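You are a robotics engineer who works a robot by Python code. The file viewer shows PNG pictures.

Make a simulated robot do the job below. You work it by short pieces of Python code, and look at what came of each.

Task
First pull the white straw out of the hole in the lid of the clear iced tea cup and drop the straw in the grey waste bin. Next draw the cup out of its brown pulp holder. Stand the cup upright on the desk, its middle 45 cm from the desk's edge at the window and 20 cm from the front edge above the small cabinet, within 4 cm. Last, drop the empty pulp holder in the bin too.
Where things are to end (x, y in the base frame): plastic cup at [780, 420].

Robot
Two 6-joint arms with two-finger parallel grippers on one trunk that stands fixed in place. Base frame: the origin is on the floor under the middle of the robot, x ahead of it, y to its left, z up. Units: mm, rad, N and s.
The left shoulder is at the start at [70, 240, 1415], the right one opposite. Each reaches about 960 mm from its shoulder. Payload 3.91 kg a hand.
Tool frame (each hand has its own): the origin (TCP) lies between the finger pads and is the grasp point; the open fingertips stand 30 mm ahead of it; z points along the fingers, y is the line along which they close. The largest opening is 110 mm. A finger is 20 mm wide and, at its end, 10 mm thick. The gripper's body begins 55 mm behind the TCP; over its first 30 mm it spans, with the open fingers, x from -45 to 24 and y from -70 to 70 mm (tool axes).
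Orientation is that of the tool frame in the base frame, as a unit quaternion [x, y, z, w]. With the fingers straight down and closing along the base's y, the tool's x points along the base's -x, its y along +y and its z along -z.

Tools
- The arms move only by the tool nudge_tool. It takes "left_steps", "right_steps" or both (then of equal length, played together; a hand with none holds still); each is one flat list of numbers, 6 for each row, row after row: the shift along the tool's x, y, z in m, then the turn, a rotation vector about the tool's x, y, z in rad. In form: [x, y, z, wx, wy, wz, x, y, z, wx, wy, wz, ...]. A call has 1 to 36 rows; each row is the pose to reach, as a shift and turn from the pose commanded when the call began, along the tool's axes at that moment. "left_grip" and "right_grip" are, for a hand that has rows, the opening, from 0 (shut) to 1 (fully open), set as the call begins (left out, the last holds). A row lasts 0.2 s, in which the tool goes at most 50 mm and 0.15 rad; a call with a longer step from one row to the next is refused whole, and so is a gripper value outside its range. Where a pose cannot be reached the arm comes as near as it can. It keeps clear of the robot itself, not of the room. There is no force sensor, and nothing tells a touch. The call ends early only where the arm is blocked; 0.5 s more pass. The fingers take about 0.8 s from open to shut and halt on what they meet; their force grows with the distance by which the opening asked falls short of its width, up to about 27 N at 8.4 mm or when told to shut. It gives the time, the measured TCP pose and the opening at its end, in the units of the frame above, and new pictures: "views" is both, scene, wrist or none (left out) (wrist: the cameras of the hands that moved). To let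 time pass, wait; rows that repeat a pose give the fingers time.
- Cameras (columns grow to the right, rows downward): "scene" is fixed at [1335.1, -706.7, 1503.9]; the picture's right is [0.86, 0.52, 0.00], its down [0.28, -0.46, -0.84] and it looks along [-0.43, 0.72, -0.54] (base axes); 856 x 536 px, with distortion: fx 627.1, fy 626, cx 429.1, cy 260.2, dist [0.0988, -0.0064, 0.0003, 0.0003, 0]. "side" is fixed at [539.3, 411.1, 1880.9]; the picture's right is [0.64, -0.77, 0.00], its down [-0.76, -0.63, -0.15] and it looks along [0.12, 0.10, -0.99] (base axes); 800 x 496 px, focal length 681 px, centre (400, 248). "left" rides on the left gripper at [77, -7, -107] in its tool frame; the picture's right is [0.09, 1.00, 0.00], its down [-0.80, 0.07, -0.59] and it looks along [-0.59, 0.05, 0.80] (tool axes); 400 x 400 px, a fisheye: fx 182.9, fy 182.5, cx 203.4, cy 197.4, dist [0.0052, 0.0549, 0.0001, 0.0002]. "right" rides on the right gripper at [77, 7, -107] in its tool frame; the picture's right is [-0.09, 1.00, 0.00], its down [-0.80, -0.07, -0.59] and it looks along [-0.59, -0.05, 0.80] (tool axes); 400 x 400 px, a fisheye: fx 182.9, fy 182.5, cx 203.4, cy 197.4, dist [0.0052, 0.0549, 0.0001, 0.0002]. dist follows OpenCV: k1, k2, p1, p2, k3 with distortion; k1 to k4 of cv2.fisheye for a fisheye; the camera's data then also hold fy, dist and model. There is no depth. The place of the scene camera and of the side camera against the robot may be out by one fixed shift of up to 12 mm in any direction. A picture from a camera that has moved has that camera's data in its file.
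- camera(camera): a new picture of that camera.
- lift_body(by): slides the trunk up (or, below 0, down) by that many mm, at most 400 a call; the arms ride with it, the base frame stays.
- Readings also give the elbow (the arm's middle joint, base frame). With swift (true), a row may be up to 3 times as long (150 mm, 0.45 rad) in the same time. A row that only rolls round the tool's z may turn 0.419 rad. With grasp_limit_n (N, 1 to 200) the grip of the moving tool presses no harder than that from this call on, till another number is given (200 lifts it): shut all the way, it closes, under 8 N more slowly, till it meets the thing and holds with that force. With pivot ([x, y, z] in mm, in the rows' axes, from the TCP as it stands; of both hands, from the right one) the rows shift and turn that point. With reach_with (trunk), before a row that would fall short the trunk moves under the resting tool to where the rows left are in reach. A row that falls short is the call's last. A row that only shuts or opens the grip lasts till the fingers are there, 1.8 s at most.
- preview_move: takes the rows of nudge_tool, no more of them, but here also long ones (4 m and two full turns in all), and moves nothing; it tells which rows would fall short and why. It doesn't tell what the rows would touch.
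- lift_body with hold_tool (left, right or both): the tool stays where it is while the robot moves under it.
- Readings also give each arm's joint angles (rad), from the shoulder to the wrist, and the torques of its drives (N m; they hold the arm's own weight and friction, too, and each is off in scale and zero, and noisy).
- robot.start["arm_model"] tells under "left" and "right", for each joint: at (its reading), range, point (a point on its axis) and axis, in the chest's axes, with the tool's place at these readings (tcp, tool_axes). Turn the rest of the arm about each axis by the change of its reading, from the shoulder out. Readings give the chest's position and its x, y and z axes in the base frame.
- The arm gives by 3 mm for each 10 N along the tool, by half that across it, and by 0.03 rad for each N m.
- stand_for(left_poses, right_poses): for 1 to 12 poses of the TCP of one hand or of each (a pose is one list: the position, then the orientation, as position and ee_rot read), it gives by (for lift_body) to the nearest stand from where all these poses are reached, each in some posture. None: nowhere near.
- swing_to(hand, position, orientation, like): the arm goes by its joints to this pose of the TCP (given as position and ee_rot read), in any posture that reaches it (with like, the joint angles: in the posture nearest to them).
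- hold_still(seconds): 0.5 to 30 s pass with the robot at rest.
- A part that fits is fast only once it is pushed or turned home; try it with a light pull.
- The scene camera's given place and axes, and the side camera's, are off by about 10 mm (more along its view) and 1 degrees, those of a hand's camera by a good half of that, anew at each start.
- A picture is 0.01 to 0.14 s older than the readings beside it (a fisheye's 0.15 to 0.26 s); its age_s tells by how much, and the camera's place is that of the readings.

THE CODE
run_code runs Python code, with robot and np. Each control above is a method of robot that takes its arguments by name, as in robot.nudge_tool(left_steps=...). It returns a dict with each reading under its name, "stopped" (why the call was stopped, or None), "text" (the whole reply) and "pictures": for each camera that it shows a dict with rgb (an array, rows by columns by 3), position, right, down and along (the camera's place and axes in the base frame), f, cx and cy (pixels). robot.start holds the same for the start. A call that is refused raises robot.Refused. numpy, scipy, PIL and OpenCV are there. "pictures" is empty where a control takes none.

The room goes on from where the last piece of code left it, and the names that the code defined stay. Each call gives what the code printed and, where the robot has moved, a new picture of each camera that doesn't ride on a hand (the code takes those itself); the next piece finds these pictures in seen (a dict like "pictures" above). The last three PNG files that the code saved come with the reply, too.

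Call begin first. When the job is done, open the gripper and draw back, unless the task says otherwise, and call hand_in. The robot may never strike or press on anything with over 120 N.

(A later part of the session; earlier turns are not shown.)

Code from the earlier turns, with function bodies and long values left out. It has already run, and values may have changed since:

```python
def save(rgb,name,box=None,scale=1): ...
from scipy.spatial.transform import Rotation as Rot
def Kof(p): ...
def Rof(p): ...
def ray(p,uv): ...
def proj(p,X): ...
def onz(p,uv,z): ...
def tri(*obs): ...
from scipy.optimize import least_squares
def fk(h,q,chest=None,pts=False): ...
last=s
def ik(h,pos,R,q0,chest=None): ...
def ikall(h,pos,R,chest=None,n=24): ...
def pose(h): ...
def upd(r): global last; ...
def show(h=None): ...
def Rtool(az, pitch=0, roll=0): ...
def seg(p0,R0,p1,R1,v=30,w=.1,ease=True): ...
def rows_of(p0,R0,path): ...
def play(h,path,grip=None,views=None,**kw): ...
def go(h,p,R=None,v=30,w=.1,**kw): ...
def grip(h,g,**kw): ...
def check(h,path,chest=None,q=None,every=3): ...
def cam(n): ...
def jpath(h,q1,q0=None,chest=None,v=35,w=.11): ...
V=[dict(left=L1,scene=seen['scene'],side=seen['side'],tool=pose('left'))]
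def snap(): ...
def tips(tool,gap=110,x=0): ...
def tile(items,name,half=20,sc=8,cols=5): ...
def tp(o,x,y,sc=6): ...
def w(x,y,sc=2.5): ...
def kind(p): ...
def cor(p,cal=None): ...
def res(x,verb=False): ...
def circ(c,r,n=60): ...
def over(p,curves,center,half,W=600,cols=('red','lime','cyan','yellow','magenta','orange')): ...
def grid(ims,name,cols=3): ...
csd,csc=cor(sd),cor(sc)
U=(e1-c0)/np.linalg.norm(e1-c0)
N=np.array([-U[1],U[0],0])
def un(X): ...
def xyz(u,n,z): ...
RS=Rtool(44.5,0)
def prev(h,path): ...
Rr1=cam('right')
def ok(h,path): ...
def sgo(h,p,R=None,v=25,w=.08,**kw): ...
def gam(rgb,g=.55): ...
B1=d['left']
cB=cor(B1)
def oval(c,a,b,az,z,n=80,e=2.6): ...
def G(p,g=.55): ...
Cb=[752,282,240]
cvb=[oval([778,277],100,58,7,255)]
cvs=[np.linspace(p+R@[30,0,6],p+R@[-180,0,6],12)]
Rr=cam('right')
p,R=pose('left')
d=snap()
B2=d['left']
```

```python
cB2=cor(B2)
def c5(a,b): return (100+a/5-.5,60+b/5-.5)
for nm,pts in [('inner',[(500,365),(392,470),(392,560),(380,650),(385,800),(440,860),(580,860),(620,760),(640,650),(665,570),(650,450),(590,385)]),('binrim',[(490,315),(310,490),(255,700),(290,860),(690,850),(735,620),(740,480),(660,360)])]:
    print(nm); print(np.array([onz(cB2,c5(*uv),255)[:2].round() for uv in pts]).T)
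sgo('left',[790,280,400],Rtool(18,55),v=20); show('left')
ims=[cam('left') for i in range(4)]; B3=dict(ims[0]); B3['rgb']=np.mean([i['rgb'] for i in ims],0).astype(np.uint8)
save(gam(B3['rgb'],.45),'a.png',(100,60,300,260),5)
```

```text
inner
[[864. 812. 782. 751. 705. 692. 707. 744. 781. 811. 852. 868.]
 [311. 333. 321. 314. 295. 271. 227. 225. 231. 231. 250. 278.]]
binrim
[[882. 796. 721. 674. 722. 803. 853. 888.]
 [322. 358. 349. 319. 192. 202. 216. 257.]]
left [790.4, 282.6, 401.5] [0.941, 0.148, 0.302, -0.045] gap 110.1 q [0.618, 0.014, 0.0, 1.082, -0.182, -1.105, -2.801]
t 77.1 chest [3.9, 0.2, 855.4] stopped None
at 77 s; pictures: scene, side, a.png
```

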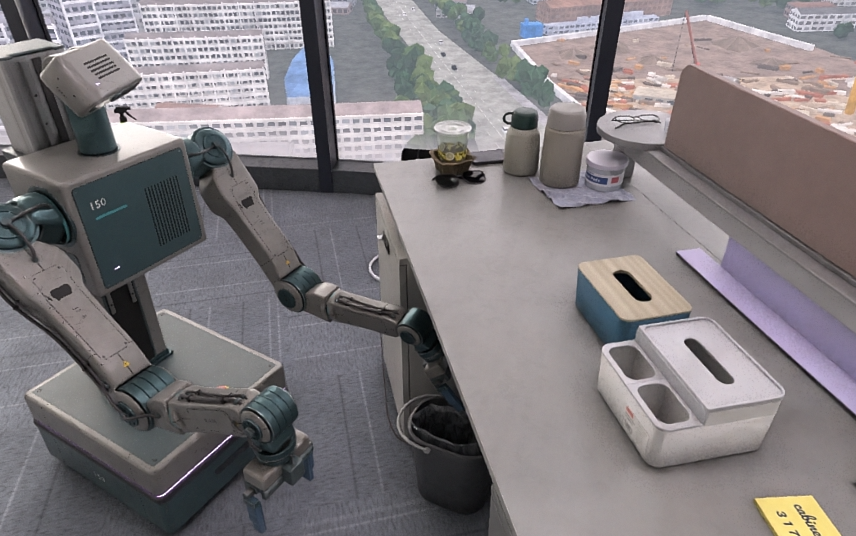

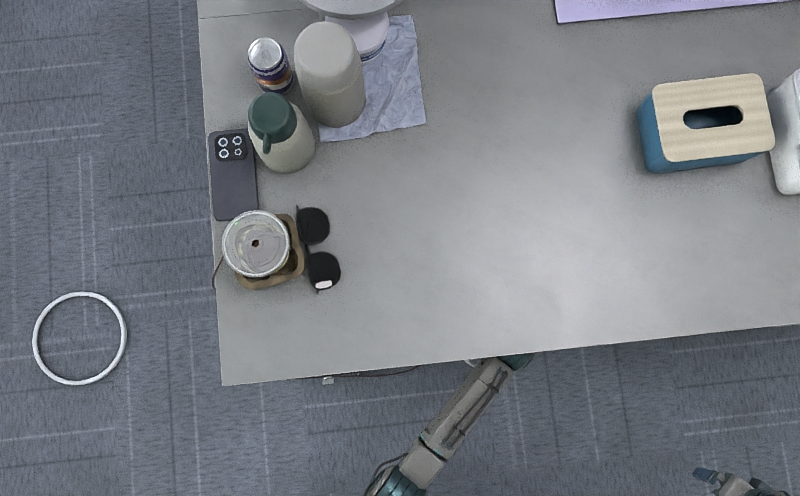

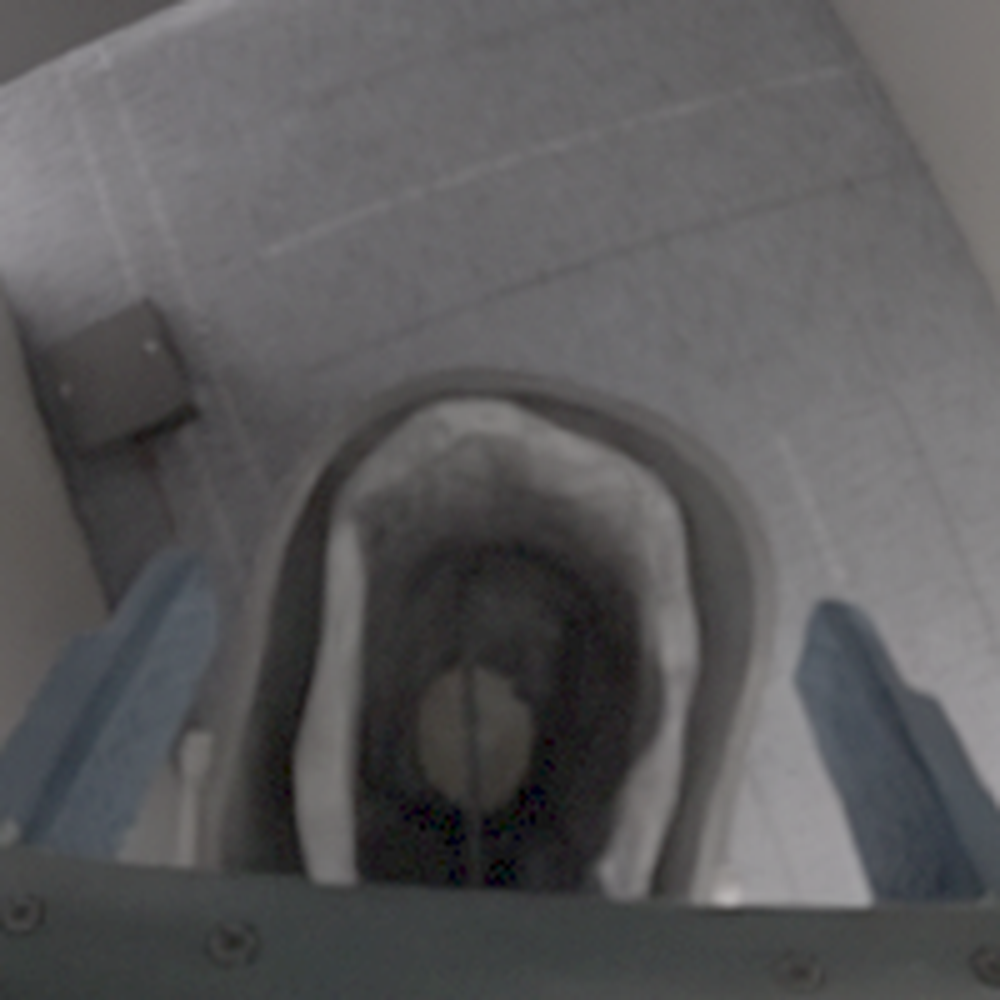

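```python
sgo('left',[650,250,450],Rtool(17,25),v=25); show('left')
sgo('left',[490,240,480],Rtool(12,0),v=25); show('left')
p,R=pose('left'); print([un(x) for x in tips((p,R))],un(p+R@[0,-70,-55]))
```

```text
left [652.6, 247.0, 448.5] [0.836, 0.125, 0.528, -0.084] gap 110.1 q [0.11, -0.12, 0.0, 1.738, -0.501, -0.766, -2.749]
t 80.1 chest [3.3, 0.1, 855.3] stopped None
left [489.2, 241.2, 480.8] [0.702, 0.075, 0.704, -0.075] gap 110.1 q [-0.37, -0.145, 0.0, 2.033, -1.19, -0.168, -2.091]
t 82.4 chest [2.5, -0.7, 854.4] stopped None
[array([344.1, -76.4, 480.9]), array([ 445.5, -140.7,  480.9])] [ 290.2 -142.9  480.6]
at 82 s; pictures: scene, side
```

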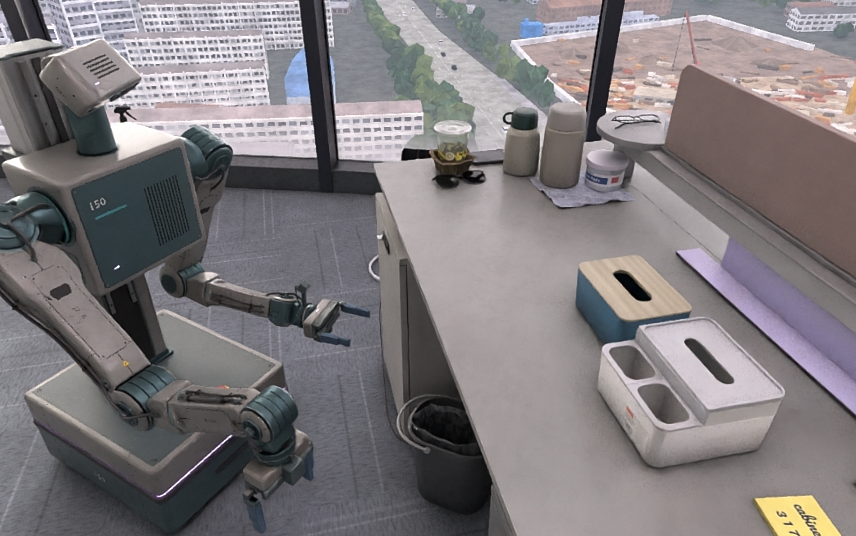

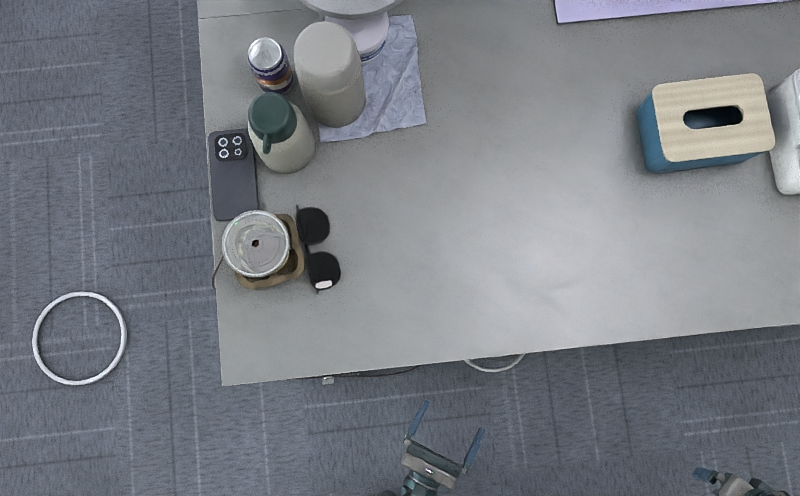

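```python
r=upd(robot.lift_body(by=400)); r=upd(robot.lift_body(by=50)); show()
CUP=np.array([531.3,679.6,842.])
pth=seg(*pose('left'),[430,500,910],Rtool(35,0),v=30)
pth+=seg(*pth[-1],CUP-RS[:,2]*125,RS,v=20)
check('left',pth,every=4)
if ok('left',pth):
    play('left',pth); show('left')
    d=snap(); P1=d
    cv=[circ([531.3,679.6,871],50),circ([531.3,679.6,842],43.5),circ([531.3,679.6,795],54)]
    grid([over(d['left'],cv,CUP-[0,0,20],70,800),over(d['side'],cv,CUP,80,800)],'a.png',2)
```

```text
left [489.6, 241.1, 930.8] [0.703, 0.074, 0.703, -0.074] gap 110.1 q [-0.372, -0.145, 0.0, 2.037, -1.175, -0.169, -2.107]
right [725.9, -239.4, 991.7] [0.0, 1.0, -0.001, 0.001] gap 110.0 q [0.843, 0.0, 0.0, 1.176, -0.002, -2.018, 0.0]
t 89.4 chest [3.5, -0.5, 1304.2] stopped None
0 [488. 250. 930.] [-0.37 -0.11  0.    2.03 -1.2  -0.2  -2.05] e0.0 d0.06 elb [-58. 192. 918.] wr [302. 208. 930.]
4 [463. 356. 922.] [-0.41  0.17  0.    2.02 -1.33 -0.47 -1.66] e0.0 d0.08 elb [-72. 309. 927.] wr [287. 284. 922.]
8 [437. 471. 912.] [-0.47  0.47  0.    1.96 -1.27 -0.75 -1.41] e0.0 d0.07 elb [-76. 423. 970.] wr [276. 369. 912.]
12 [432. 515. 899.] [-0.46  0.54  0.    1.88 -1.25 -0.82 -1.31] e0.0 d0.04 elb [-68. 450. 983.] wr [279. 402. 899.]
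16 [440. 577. 853.] [-0.38  0.56  0.    1.66 -1.3  -0.84 -1.17] e0.0 d0.06 elb [-39. 454. 975.] wr [301. 447. 853.]
18 [442. 592. 842.] [-0.35  0.56  0.    1.6  -1.32 -0.84 -1.13] e0.0 d0.02 elb [-30. 454. 972.] wr [307. 459. 842.]
left [441.9, 591.3, 838.8] [0.654, 0.27, 0.656, -0.264] gap 110.1 q [-0.354, 0.555, 0.0, 1.614, -1.319, -0.848, -1.131]
t 94.4 chest [3.5, 1.6, 1304.0] stopped None
at 95 s; pictures: scene, side, a.png
```

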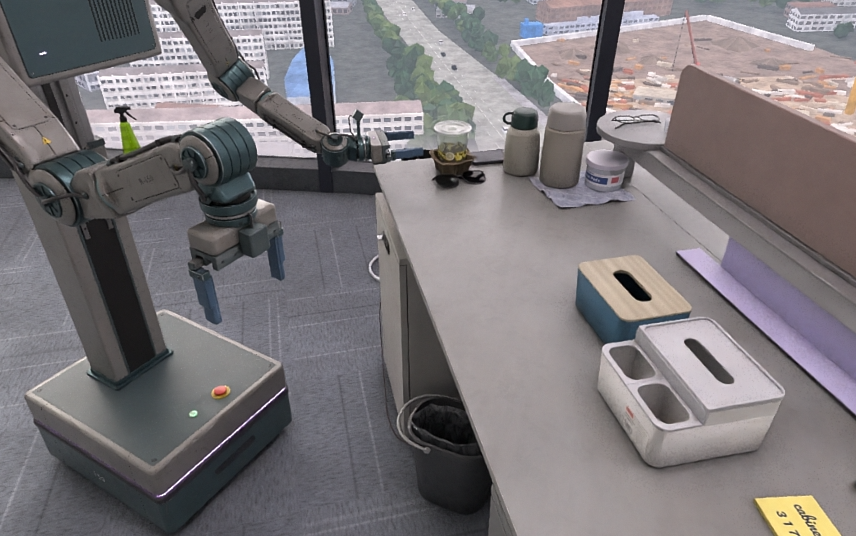

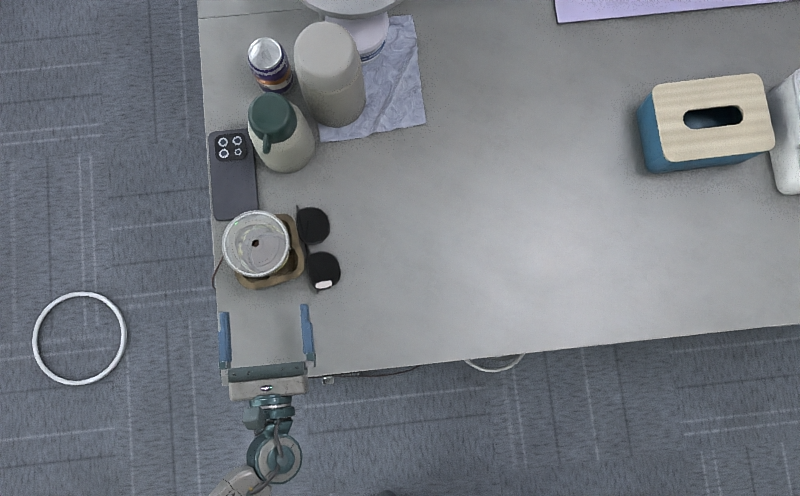

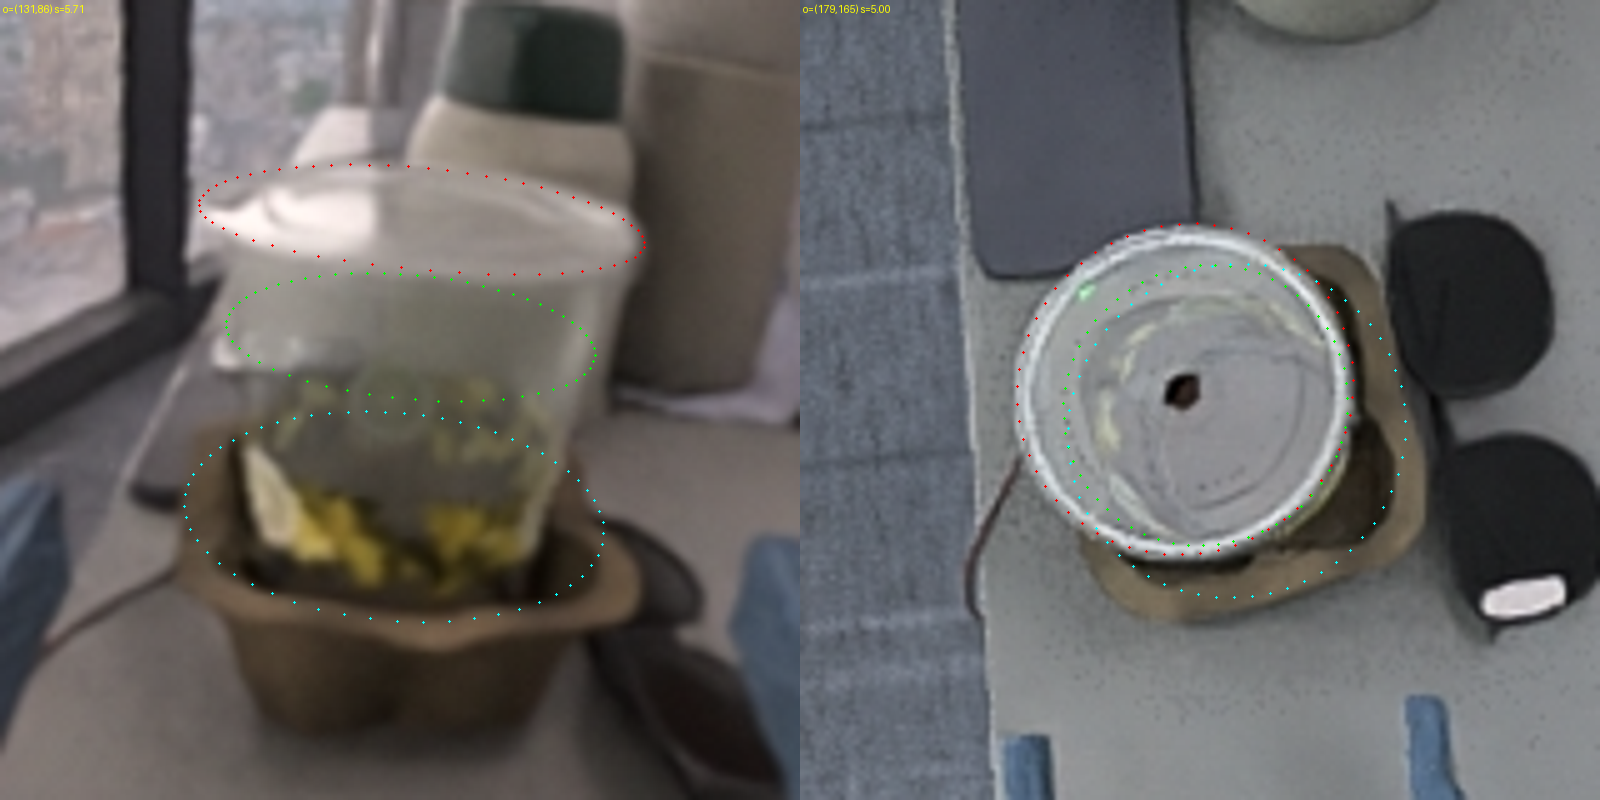

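```python
G0=CUP-RS[:,2]*8+[0,0,1]
sgo('left',G0-RS[:,2]*70,RS,v=15); show('left')
sgo('left',G0,RS,v=10); show('left')
a=snap()
grip('left',0.,grasp_limit_n=12); robot.hold_still(seconds=.5); show('left')
b=snap(); PG=pose('left')
p,R=pose('left'); sgo('left',p+[0,0,12],R,v=3); show('left')
c=snap()
grid([over(x['scene'],[],CUP-[0,0,25],45,600) for x in (a,b,c)]+[over(x['left'],[],x['tool'][0],110,600) for x in (a,b,c)],'a.png',3)
```

```text
left [475.4, 627.5, 844.1] [0.655, 0.267, 0.655, -0.267] gap 110.1 q [-0.267, 0.597, 0.0, 1.52, -1.286, -0.798, -1.129]
t 96.4 chest [3.8, 1.7, 1304.0] stopped None
left [526.0, 673.5, 842.9] [0.655, 0.267, 0.654, -0.268] gap 110.1 q [-0.106, 0.616, 0.0, 1.323, -1.323, -0.691, -1.073]
t 98.5 chest [4.0, 1.9, 1304.0] stopped None
left [526.7, 672.6, 843.0] [0.654, 0.27, 0.653, -0.269] gap 85.0 q [-0.103, 0.614, 0.0, 1.326, -1.307, -0.695, -1.089]
t 101.4 chest [3.9, 1.8, 1304.0] stopped None
left [526.2, 672.5, 855.6] [0.656, 0.268, 0.652, -0.272] gap 84.9 q [-0.117, 0.632, 0.0, 1.365, -1.26, -0.705, -1.134]
t 104.3 chest [4.0, 2.0, 1304.0] stopped None
at 105 s; pictures: scene, side, a.png
```

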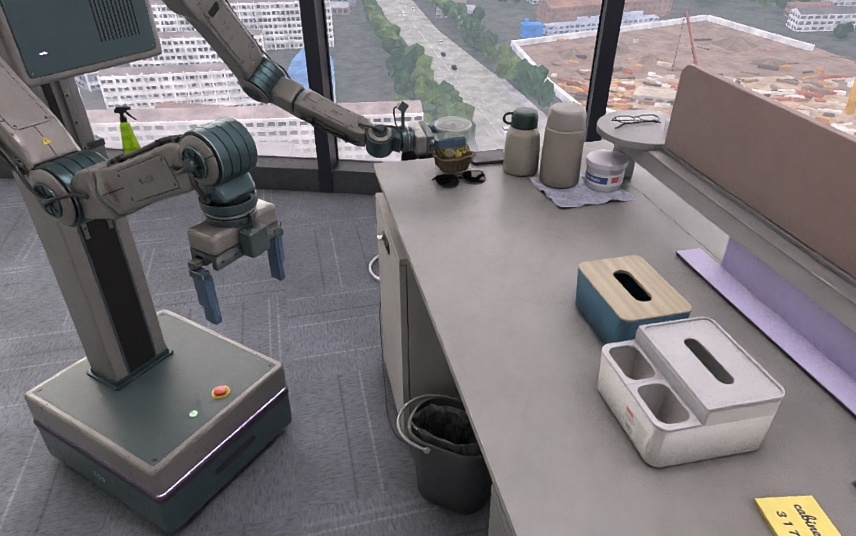

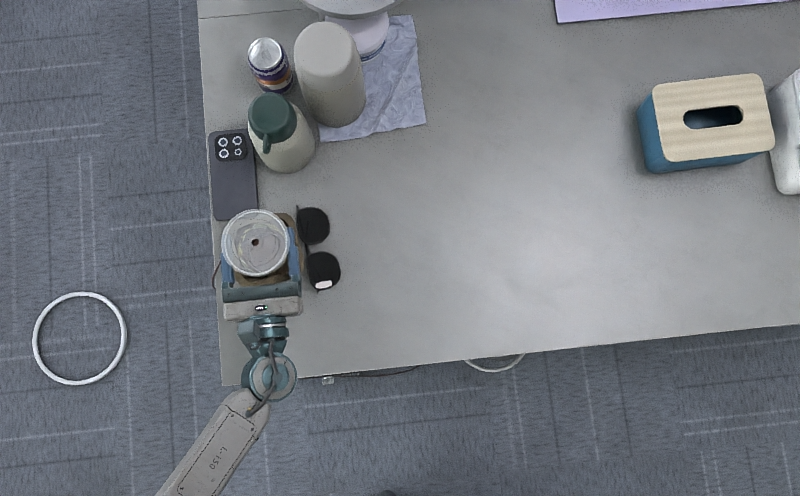

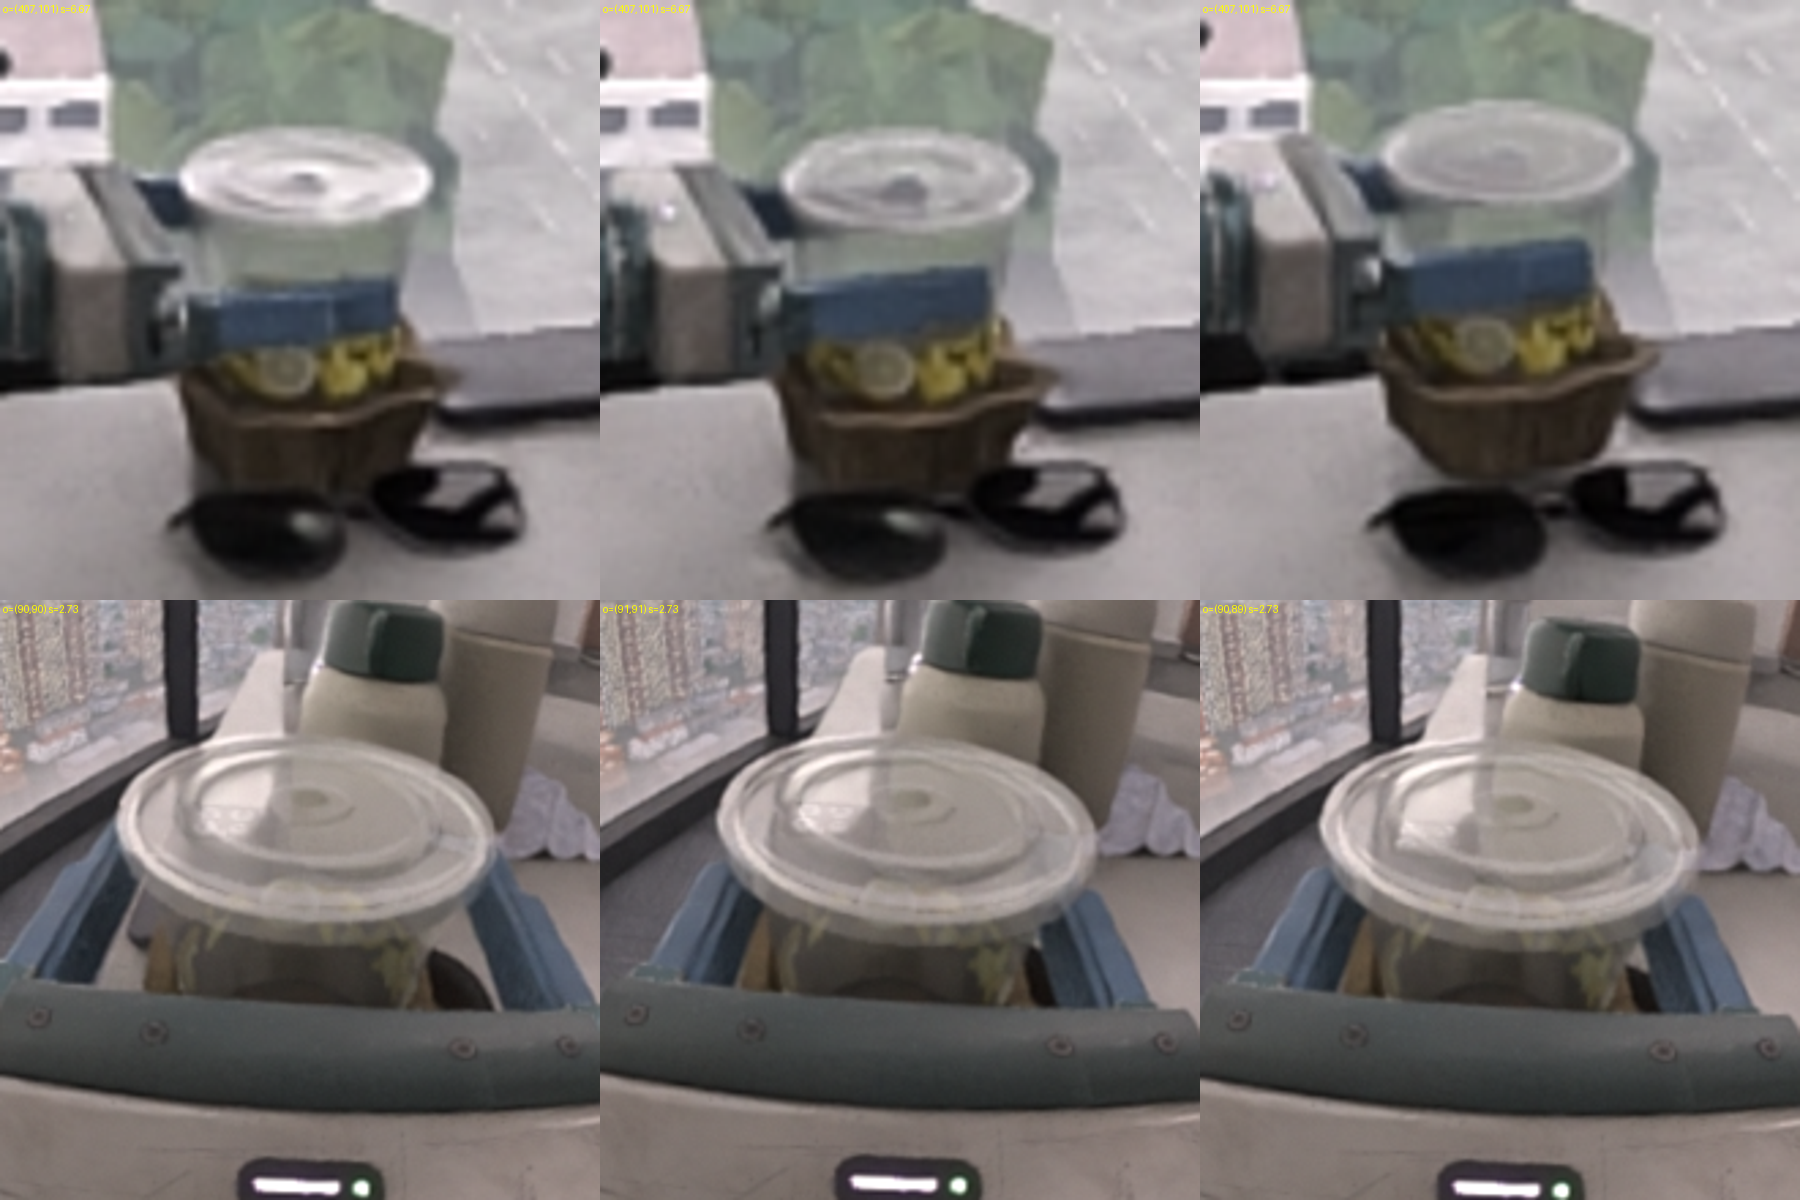

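```python
for u in (700,750,800):
  for ch in (1120,1050,980):
    Hc=xyz(u,55,768); out=f'u{u} ch{ch} {Hc.round()}'
    print(out)
    for h,P,R in [('right',Hc-N*12,Rtool(44.5,0)),('left',Hc+[0,0,75],Rtool(-54.5,0)),('left',Hc+[0,0,75],Rtool(-75,0))]:
        for q in ikall(h,P,R,chest=[3,1,ch],n=8):
            Pq=fk(h,q,[3,1,ch],True)[2]; print('   ',h,q.round(2),'elb',un(Pq[3]))
```

```text
u700 ch1120 [849. 145. 768.]
    right [ 0.91 -0.33  0.    0.31 -1.21  0.54 -2.22] elb [ 558.2 -451.6  899. ]
    right [ 0.91 -0.33  0.    0.31  1.94 -0.54  0.92] elb [ 558.4 -451.6  899.2]
    left [ 0.81  0.09  0.    0.78 -1.52  1.01 -1.55] elb [ 277.5 -188.3  855.2]
    left [ 0.81  0.09  0.    0.78  1.62 -1.01  1.6 ] elb [ 277.5 -188.3  855.2]
u700 ch1050 [849. 145. 768.]
    right [ 0.8  -0.36  0.    0.7  -1.76  0.51 -1.64] elb [ 530.2 -463.6  799.3]
    right [ 0.8  -0.36  0.    0.7   1.38 -0.51  1.5 ] elb [ 530.3 -463.6  799.4]
    left [ 0.82  0.1   0.    0.95 -1.63  1.02 -1.33] elb [ 278.2 -183.9  789.8]
    left [ 0.82  0.1   0.    0.95  1.51 -1.02  1.81] elb [ 278.1 -184.   789.8]
    left [ 1.13  0.12  0.    0.35 -1.5   1.42 -1.66] elb [ 315.7 -132.6  895.9]
    left [ 1.13  0.12  0.    0.35  1.64 -1.42  1.48] elb [ 315.6 -132.7  895.7]
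u700 ch980 [849. 145. 768.]
    right [ 0.81 -0.38  0.    0.88 -2.09  0.55 -1.28] elb [ 521.6 -458.4  732.5]
    right [ 0.81 -0.38  0.    0.88  1.05 -0.55  1.86] elb [ 521.6 -458.4  732.5]
    left [ 0.87  0.1   0.    1.05 -1.72  1.04 -1.15] elb [ 285.4 -173.7  735.7]
    left [ 0.87  0.1   0.    1.05  1.42 -1.04  1.99] elb [ 285.3 -173.8  735.6]
    left [ 1.11  0.12  0.    0.58 -1.53  1.41 -1.45] elb [ 311.6 -133.4  818.7]
    left [ 1.11  0.12  0.    0.58  1.61 -1.42  1.7 ] elb [ 311.6 -133.4  818.6]
u750 ch1120 [884. 109. 768.]
    left [ 0.97  0.03  0.    0.47 -1.47  0.99 -1.72] elb [ 322.  -175.6  908.2]
    left [ 0.97  0.03  0.    0.47  1.68 -0.99  1.42] elb [ 321.9 -175.7  908. ]
u750 ch1050 [884. 109. 768.]
    right [ 0.93 -0.29  0.    0.48 -1.52  0.54 -1.83] elb [ 576.3 -456.1  834. ]
    right [ 0.93 -0.29  0.    0.48  1.62 -0.54  1.32] elb [ 576.4 -456.   834.1]
    left [ 0.95  0.04  0.    0.72 -1.61  0.98 -1.46] elb [ 317.2 -179.   829.1]
    left [ 0.95  0.04  0.    0.72  1.53 -0.98  1.68] elb [ 317.2 -179.   829. ]
u750 ch980 [884. 109. 768.]
    right [ 0.91 -0.31  0.    0.73 -1.9   0.55 -1.4 ] elb [ 565.1 -456.4  756.3]
    right [ 0.91 -0.31  0.    0.73  1.24 -0.55  1.74] elb [ 565.1 -456.4  756.4]
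    left [ 0.98  0.04  0.    0.85 -1.72  1.   -1.26] elb [ 321.6 -173.4  770.5]
    left [ 0.98  0.04  0.    0.85  1.42 -1.    1.88] elb [ 321.6 -173.5  770.4]
u800 ch1120 [919.  73. 768.]
u800 ch1050 [919.  73. 768.]
    left [ 1.17 -0.01  0.    0.26 -1.47  0.95 -1.74] elb [ 361.  -164.   912.3]
    left [ 1.17 -0.01  0.    0.26  1.67 -0.95  1.4 ] elb [ 360.9 -164.1  911.9]
u800 ch980 [919.  73. 768.]
    right [ 1.04 -0.24  0.    0.48 -1.64  0.57 -1.62] elb [ 608.8 -451.2  798.4]
    right [ 1.04 -0.24  0.    0.48  1.5  -0.57  1.52] elb [ 608.9 -451.2  798.5]
    left [ 1.13 -0.01  0.    0.54 -1.65  0.94 -1.44] elb [ 356.7 -168.6  825.8]
    left [ 1.13 -0.01  0.    0.54  1.49 -0.94  1.7 ] elb [ 356.6 -168.6  825.7]
at 105 s; pictures: none, as the robot has not moved
```

```python
def quat(R): return [float(x) for x in Rot.from_matrix(R).as_quat()]
def pl(P,R): return [float(x) for x in P]+quat(R)
for u in (680,715,740):
    Hc=xyz(u,55,768)
    RL=Rtool(-54.5,0); RL2=Rtool(-70,0)
    r=robot.stand_for(left_poses=[pl(Hc+[0,0,75]-8*RL[:,2],RL),pl(Hc+[0,0,75]-8*RL2[:,2],RL2),pl(Hc+[0,0,150]-8*RL2[:,2],RL2),pl(Hc-N*12,RS)],right_poses=[pl(Hc-N*12,RS),pl(Hc-N*110,RS)])
    print(u,r['text'])
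for u in (700,730):
  for ch in (1060,1020):
    dz=np.array([0,0,1304-ch]); Hc=xyz(u,55,768)+dz
    for back in (12,110):
        qs=[q for q in ikall('right',Hc-N*back,RS,n=10) if q[5]<0]
        if not qs: print(u,ch,back,'none'); continue
        pth=jpath('right',qs[0],v=60,w=.25); pth[-1]=(Hc-N*back,RS)
        print(u,ch,back,qs[0].round(2),len(pth),ok('right',pth))
```

```text
680 by: None
715 by: None
740 by: None
700 1060 12 [ 0.8  -0.35  0.    0.67  1.43 -0.51  1.45] 14 True
PREVIEW right hand would fall short: row 13, 14, 15 (row 13: the arm would meet the robot's body; short by 7.0 mm and 0.175 rad; the last pose is in reach with the trunk moved by -350.0 mm; with reach_with the robot looks for a place from which the rows are in reach)
700 1060 110 [ 0.51 -0.32  0.    1.19  1.09 -0.68  1.82] 15 False
PREVIEW right hand would fall short: row 14 (row 14: the arm would meet the robot's body; short by 5.0 mm and 0.105 rad; the last pose is in reach with the trunk moved by 50.0 mm; with reach_with the robot looks for a place from which the rows are in reach)
700 1020 12 [ 0.79 -0.37  0.    0.8   1.22 -0.52  1.68] 14 False
PREVIEW right hand would fall short: row 14, 15, 16 (row 14: the arm would meet the robot's body; short by 14.0 mm and 0.262 rad; the last pose is in reach with the trunk moved by -300.0 mm; with reach_with the robot looks for a place from which the rows are in reach)
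700 1020 110 [ 0.53 -0.33  0.    1.28  0.97 -0.72  1.96] 16 False
730 1060 12 [ 0.88 -0.31  0.    0.55  1.57 -0.52  1.35] 14 True
730 1060 110 [ 0.57 -0.27  0.    1.13  1.17 -0.67  1.79] 15 True
730 1020 12 [ 0.86 -0.32  0.    0.7   1.33 -0.53  1.6 ] 14 True
730 1020 110 [ 0.58 -0.28  0.    1.21  1.05 -0.71  1.94] 15 True
at 105 s; pictures: scene, side
```

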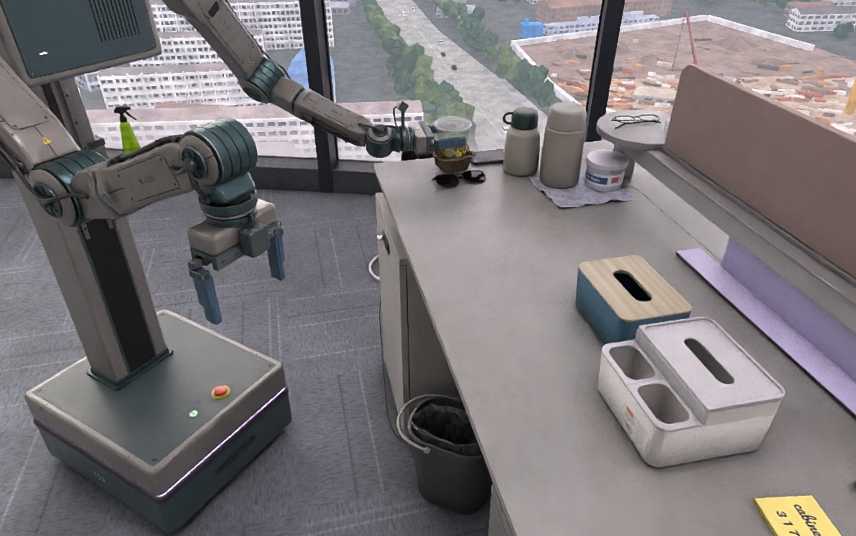

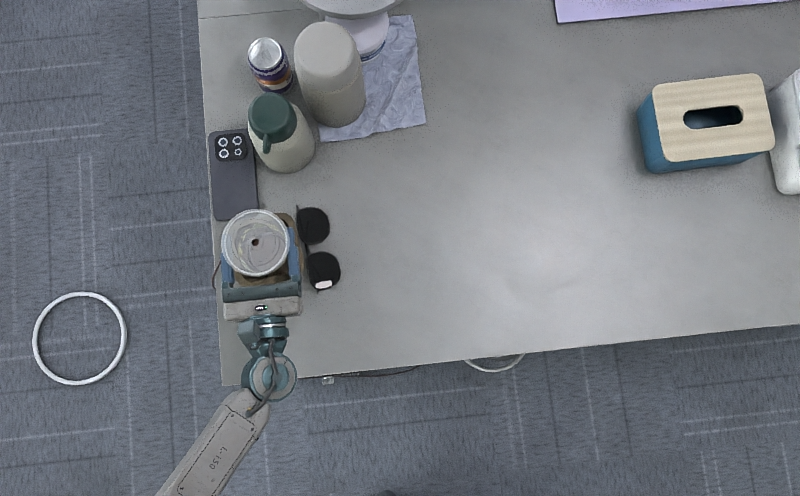

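```python
def flat_q(h,q1,q2,q6,q0):
    # choose q4,q5,q7 so that joint 6's axis and the tool's x are vertical
    def f(x):
        r=[]
        for a in(-.5,.5):
            R=fk(h,[q1,q2,0,x[0],x[1],a,x[2]])[1]; r+=list(R[:2,0])
        return r
    x=least_squares(f,q0).x; return np.array([q1,q2,0,x[0],x[1],q6,x[2]])
qx=flat_q('left',.22,.2,-.45,[1.4,-1.4,-1.57]); print(qx,fk('left',qx,pts=True))
qy=qx.copy(); qy[5]=.45; print(fk('left',qy))
for P,R,h in [([560,8,960],Rtool(-94.5,0),'left'),([560,-12,885],Rtool(94.5,0),'right'),([560,-130,885],Rtool(94.5,0),'right'),([774,425,843],Rtool(-35,0),'left')]:
    for q in ikall(h,P,R,n=10): print(h,P,q.round(2),un(fk(h,q,pts=True)[2][3]))
```

```text
[ 0.22   0.2    0.     1.344 -1.374 -0.45  -1.571] (array([705.132, 431.485, 898.457]), array([[ 0.   ,  0.475,  0.88 ],
       [ 0.   , -0.88 ,  0.475],
       [ 1.   , -0.   , -0.   ]]), array([[  70.2  ,  164.9  , 1305.2  ],
       [  70.177,  239.1  , 1305.393],
       [  96.836,  263.793, 1187.918],
       [ 178.468,  321.302,  918.097],
       [ 293.284,  330.377,  898.454],
       [ 537.861,  341.365,  898.45 ],
       [ 586.285,  367.446,  898.391]]))
(array([712.432, 266.356, 898.457]), array([[ 0.   , -0.394,  0.919],
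       [-0.   , -0.919, -0.394],
       [ 1.   , -0.   , -0.   ]]))
left [560, 8, 960] [ 0.31 -0.09  0.    1.41 -1.64  1.63 -1.41] [ 213.9 -354.3  923.5]
left [560, 8, 960] [ 0.31 -0.09  0.    1.41  1.5  -1.63  1.73] [ 213.8 -354.3  923.4]
right [560, -12, 885] [ 0.31 -0.07  0.    1.21 -1.64  1.62 -1.62] [ 510.3 -646.   921.9]
right [560, -12, 885] [ 0.31 -0.07  0.    1.21  1.5  -1.62  1.52] [ 510.3 -645.9  922. ]
right [560, -130, 885] [ 0.32  0.14  0.    1.19 -1.45  1.7  -1.63] [ 572.4 -705.9  925.4]
right [560, -130, 885] [ 0.32  0.14  0.    1.19  1.7  -1.7   1.51] [ 572.5 -705.8  925.5]
at 105 s; pictures: none, as the robot has not moved
```

```python
p,R=pose('left')
sgo('left',[p[0],p[1],900],RS,v=8)
pth=seg(*pose('left'),np.array([p[0],p[1],900])-N*80+U*20,RS,v=15)
PX,RX=fk('left',qx)
pth+=seg(*pth[-1],PX,RX,v=22)
check('left',pth,every=5)
if ok('left',pth):
    play('left',pth); show('left')
    d=snap(); p,R=pose('left')
    grid([over(d['scene'],[],p-[0,0,35],60,700),over(d['side'],[],p,70,700)],'a.png',2)
```

```text
0 [523. 668. 900.] [-0.16  0.7   0.    1.49 -1.11 -0.75 -1.23] e0.0 d0.01 elb [ 41. 503. 993.] wr [388. 535. 899.]
5 [490. 614. 900.] [-0.27  0.65  0.    1.66 -1.11 -0.85 -1.31] e0.0 d0.03 elb [  5. 487. 986.] wr [355. 481. 900.]
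10 [517. 576. 900.] [-0.2   0.56  0.    1.66 -1.14 -0.79 -1.4 ] e0.0 d0.04 elb [ 21. 455. 960.] wr [376. 449. 900.]
15 [603. 510. 899.] [-0.01  0.38  0.    1.56 -1.22 -0.62 -1.54] e0.0 d0.04 elb [ 89. 389. 924.] wr [449. 399. 899.]
20 [688. 444. 898.] [ 0.18  0.23  0.    1.39 -1.34 -0.48 -1.58] e0.0 d0.04 elb [164. 331. 916.] wr [523. 350. 898.]
22 [705. 430. 898.] [ 0.22  0.2   0.    1.34 -1.37 -0.45 -1.57] e0.0 d0.01 elb [179. 320. 918.] wr [538. 340. 898.]
left [706.2, 431.9, 897.3] [0.687, 0.173, 0.684, -0.172] gap 84.9 q [0.215, 0.201, 0.0, 1.367, -1.342, -0.454, -1.606]
t 112.0 chest [4.9, 0.5, 1303.9] stopped None
at 113 s; pictures: scene, side, a.png
```

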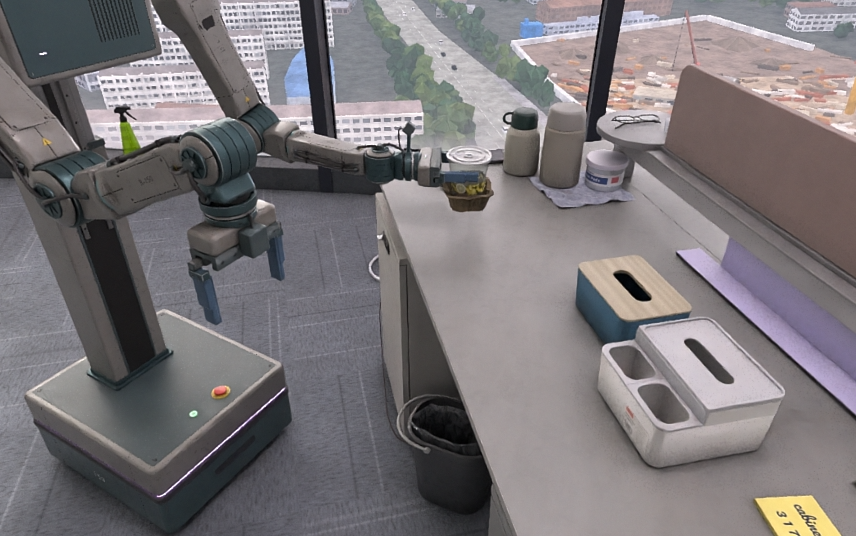

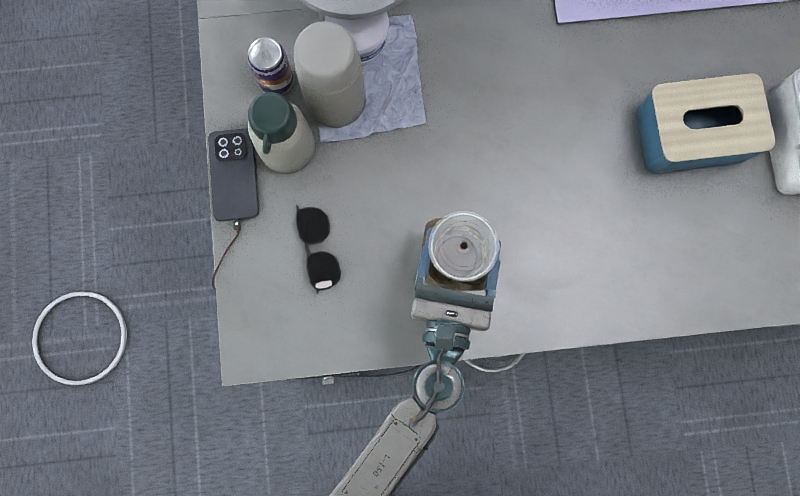

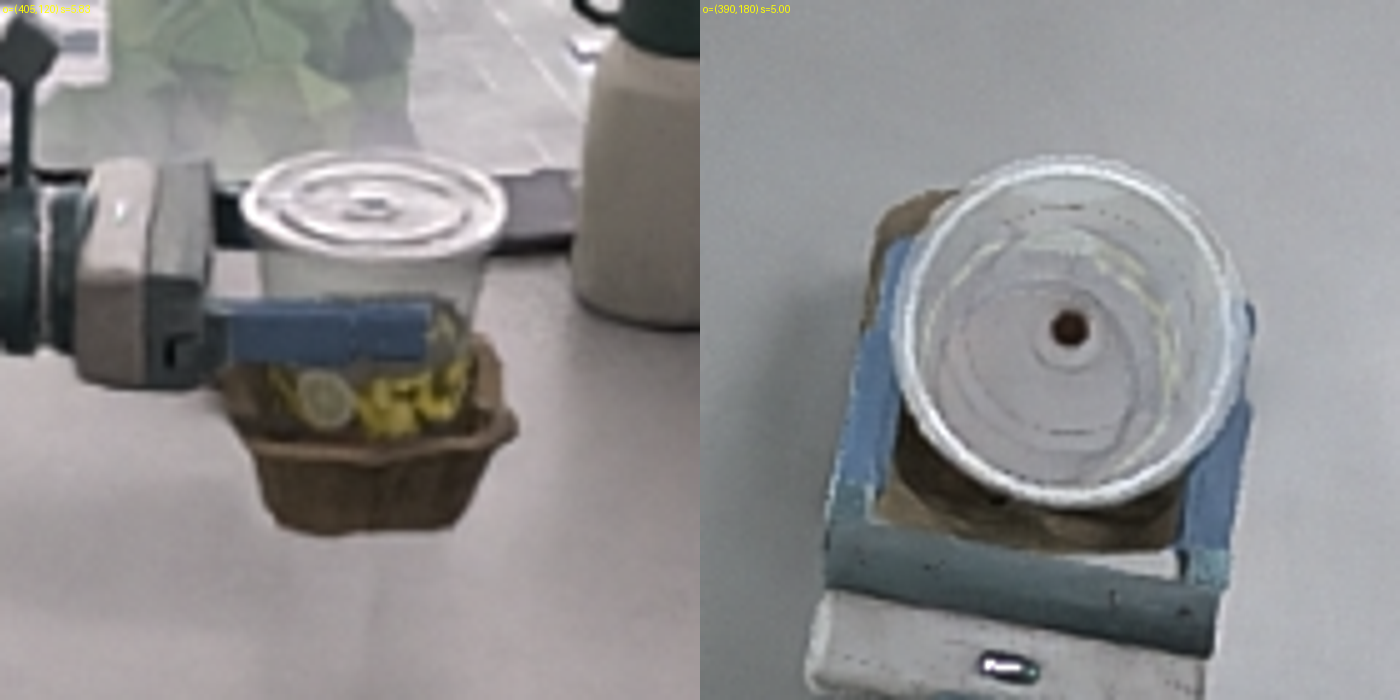

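```python
RR=Rtool(94.5,0)
qr=[q for q in ikall('right',[572,-200,900],RR,n=10) if q[5]<0][0]
pth=jpath('right',qr); check('right',pth,every=5)
if ok('right',pth): play('right',pth); show('right')
def cross_path(q6s):
    qm=np.array(last['left_joint angles']); p0,R0=pose('left'); f0,F0=fk('left',qm); out=[]
    for a in q6s:
        q=qm.copy(); q[5]=a; f,F=fk('left',q)
        out.append((p0+R0@F0.T@(f-f0),R0@Rot.from_matrix(F0.T@F).as_matrix()))
    return out
pc=cross_path([-.43,-.39,-.32,-.24,-.16,-.06,.06,.16,.24,.32,.39,.43,.45])
print(pc[-1]); 
RL=Rtool(-94.5,0); PL=np.array([560,20,960.])
p2=seg(*pc[-1],PL,RL,v=25,w=.08)
check('left',pc+p2,every=3); print(len(pc+p2),ok('left',pc+p2))
```

```text
0 [ 722. -240.  991.] [ 0.83  0.    0.    1.18  0.03 -2.01  0.03] e2.2 d0.03 elb [ 388. -244. 1044.] wr [ 722. -245. 1180.]
5 [ 685. -206.  924.] [ 0.71  0.07  0.    1.17  0.51 -1.95  0.43] e0.0 d0.10 elb [ 352. -272. 1007.] wr [ 701. -284. 1096.]
10 [ 642. -183.  892.] [ 0.58  0.14  0.    1.16  0.96 -1.88  0.81] e0.0 d0.09 elb [ 313. -298.  977.] wr [ 670. -321. 1020.]
15 [ 603. -180.  889.] [ 0.47  0.2   0.    1.14  1.39 -1.82  1.17] e0.0 d0.08 elb [ 272. -323.  956.] wr [ 631. -356.  955.]
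20 [ 574. -198.  899.] [ 0.37  0.25  0.    1.13  1.77 -1.76  1.49] e0.0 d0.06 elb [ 234. -345.  942.] wr [ 590. -387.  903.]
21 [ 572. -200.  900.] [ 0.36  0.26  0.    1.13  1.8  -1.76  1.51] e0.0 d0.02 elb [ 231. -346.  941.] wr [ 587. -389.  900.]
right [570.7, -201.9, 900.9] [-0.479, -0.518, -0.481, 0.52] gap 110.0 q [0.356, 0.265, 0.0, 1.152, 1.813, -1.756, 1.518]
t 118.1 chest [4.6, 0.3, 1304.1] stopped None
(array([712.385, 265.627, 903.072]), array([[-0.024, -0.402,  0.915],
       [ 0.002, -0.916, -0.402],
       [ 1.   , -0.008,  0.022]]))
0 [708. 427. 898.] [ 0.22  0.2   0.    1.34 -1.36 -0.42 -1.58] e0.0 d0.03 elb [179. 321. 919.] wr [538. 342. 899.]
3 [721. 394. 899.] [ 0.22  0.2   0.    1.34 -1.38 -0.23 -1.56] e0.0 d0.08 elb [179. 321. 919.] wr [538. 342. 899.]
6 [728. 337. 901.] [ 0.22  0.2   0.    1.34 -1.2   0.07 -1.74] e0.0 d0.32 elb [179. 321. 919.] wr [538. 342. 899.]
9 [721. 289. 902.] [ 0.22  0.2   0.    1.34 -1.31  0.33 -1.63] e0.0 d0.08 elb [179. 321. 919.] wr [538. 342. 899.]
12 [712. 266. 903.] [ 0.22  0.2   0.    1.34 -1.32  0.46 -1.63] e0.0 d0.02 elb [179. 321. 919.] wr [538. 342. 899.]
15 [693. 235. 910.] [ 0.21  0.2   0.    1.39 -1.38  0.6  -1.56] e0.0 d0.07 elb [173. 320. 917.] wr [533. 337. 907.]
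18 [665. 189. 921.] [ 0.2   0.18  0.    1.43 -1.43  0.83 -1.51] e0.0 d0.07 elb [172. 312. 915.] wr [532. 325. 918.]
21 [636. 143. 932.] [ 0.22  0.14  0.    1.45 -1.47  1.05 -1.47] e0.0 d0.07 elb [179. 297. 914.] wr [539. 306. 930.]
24 [608.  97. 942.] [ 0.25  0.08  0.    1.45 -1.52  1.27 -1.44] e0.0 d0.07 elb [191. 273. 915.] wr [550. 278. 941.]
27 [579.  51. 953.] [ 0.28  0.    0.    1.44 -1.57  1.5  -1.42] e0.0 d0.07 elb [206. 240. 918.] wr [565. 240. 952.]
30 [560.  20. 960.] [ 0.31 -0.06  0.    1.42 -1.61  1.64 -1.41] e0.0 d0.02 elb [217. 214. 922.] wr [575. 209. 960.]
31 True
at 118 s; pictures: scene, side
```

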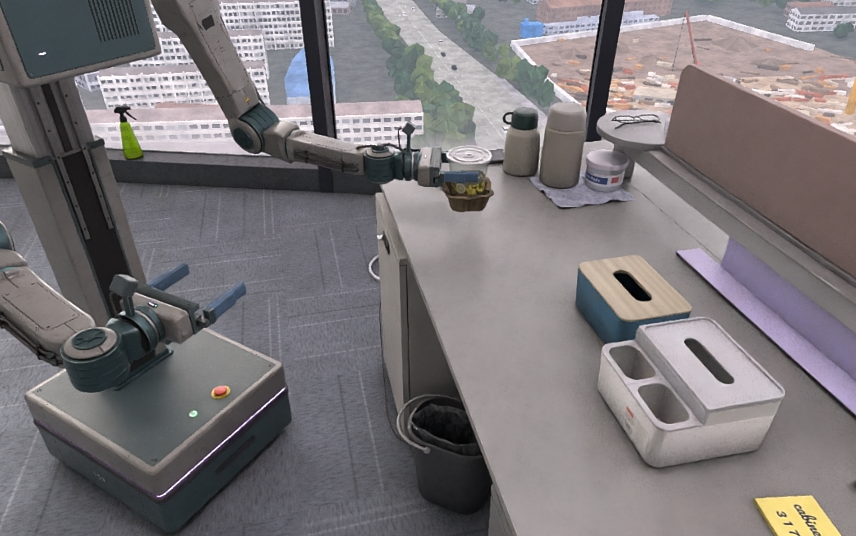

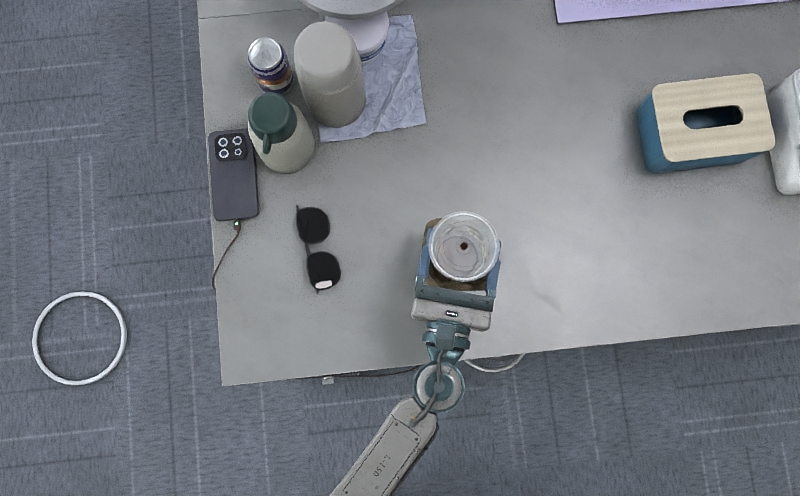

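```python
play('left',pc); show('left')
PL=np.array([690,45,950.])
sgo('left',PL,RL,v=20,w=.08); show('left')
sgo('right',[700,-115,880],RR,v=20); show('right')
def snap2():
    robot.hold_still(seconds=.5)
    d=dict(left=cam('left'),right=cam('right'),scene=cam('scene'),side=cam('side'),tool=pose('left'),rtool=pose('right')); V.append(d); return d
d=snap2(); M1=d; p,R=pose('left')
save(d['right']['rgb'],'b.png',None,2.5)
grid([over(d['scene'],[],p-[0,30,35],90,800),over(d['side'],[],p-[0,30,35],90,800)],'a.png',2)
```

```text
left [712.1, 264.0, 902.6] [0.684, -0.146, 0.701, 0.141] gap 84.9 q [0.215, 0.201, 0.0, 1.365, -1.346, 0.45, -1.604]
t 122.0 chest [4.7, 0.2, 1304.1] stopped None
left [688.7, 45.5, 949.7] [-0.48, 0.519, -0.48, -0.519] gap 84.9 q [0.679, -0.007, 0.0, 0.822, -1.58, 1.644, -1.644]
t 126.5 chest [4.1, -0.7, 1303.7] stopped None
right [702.1, -115.0, 880.7] [0.479, 0.52, 0.48, -0.519] gap 110.0 q [0.953, 0.084, 0.0, 0.086, 1.538, -1.723, 1.026]
t 129.1 chest [5.6, 0.1, 1303.1] stopped None
at 130 s; pictures: scene, side, b.png, a.png
```

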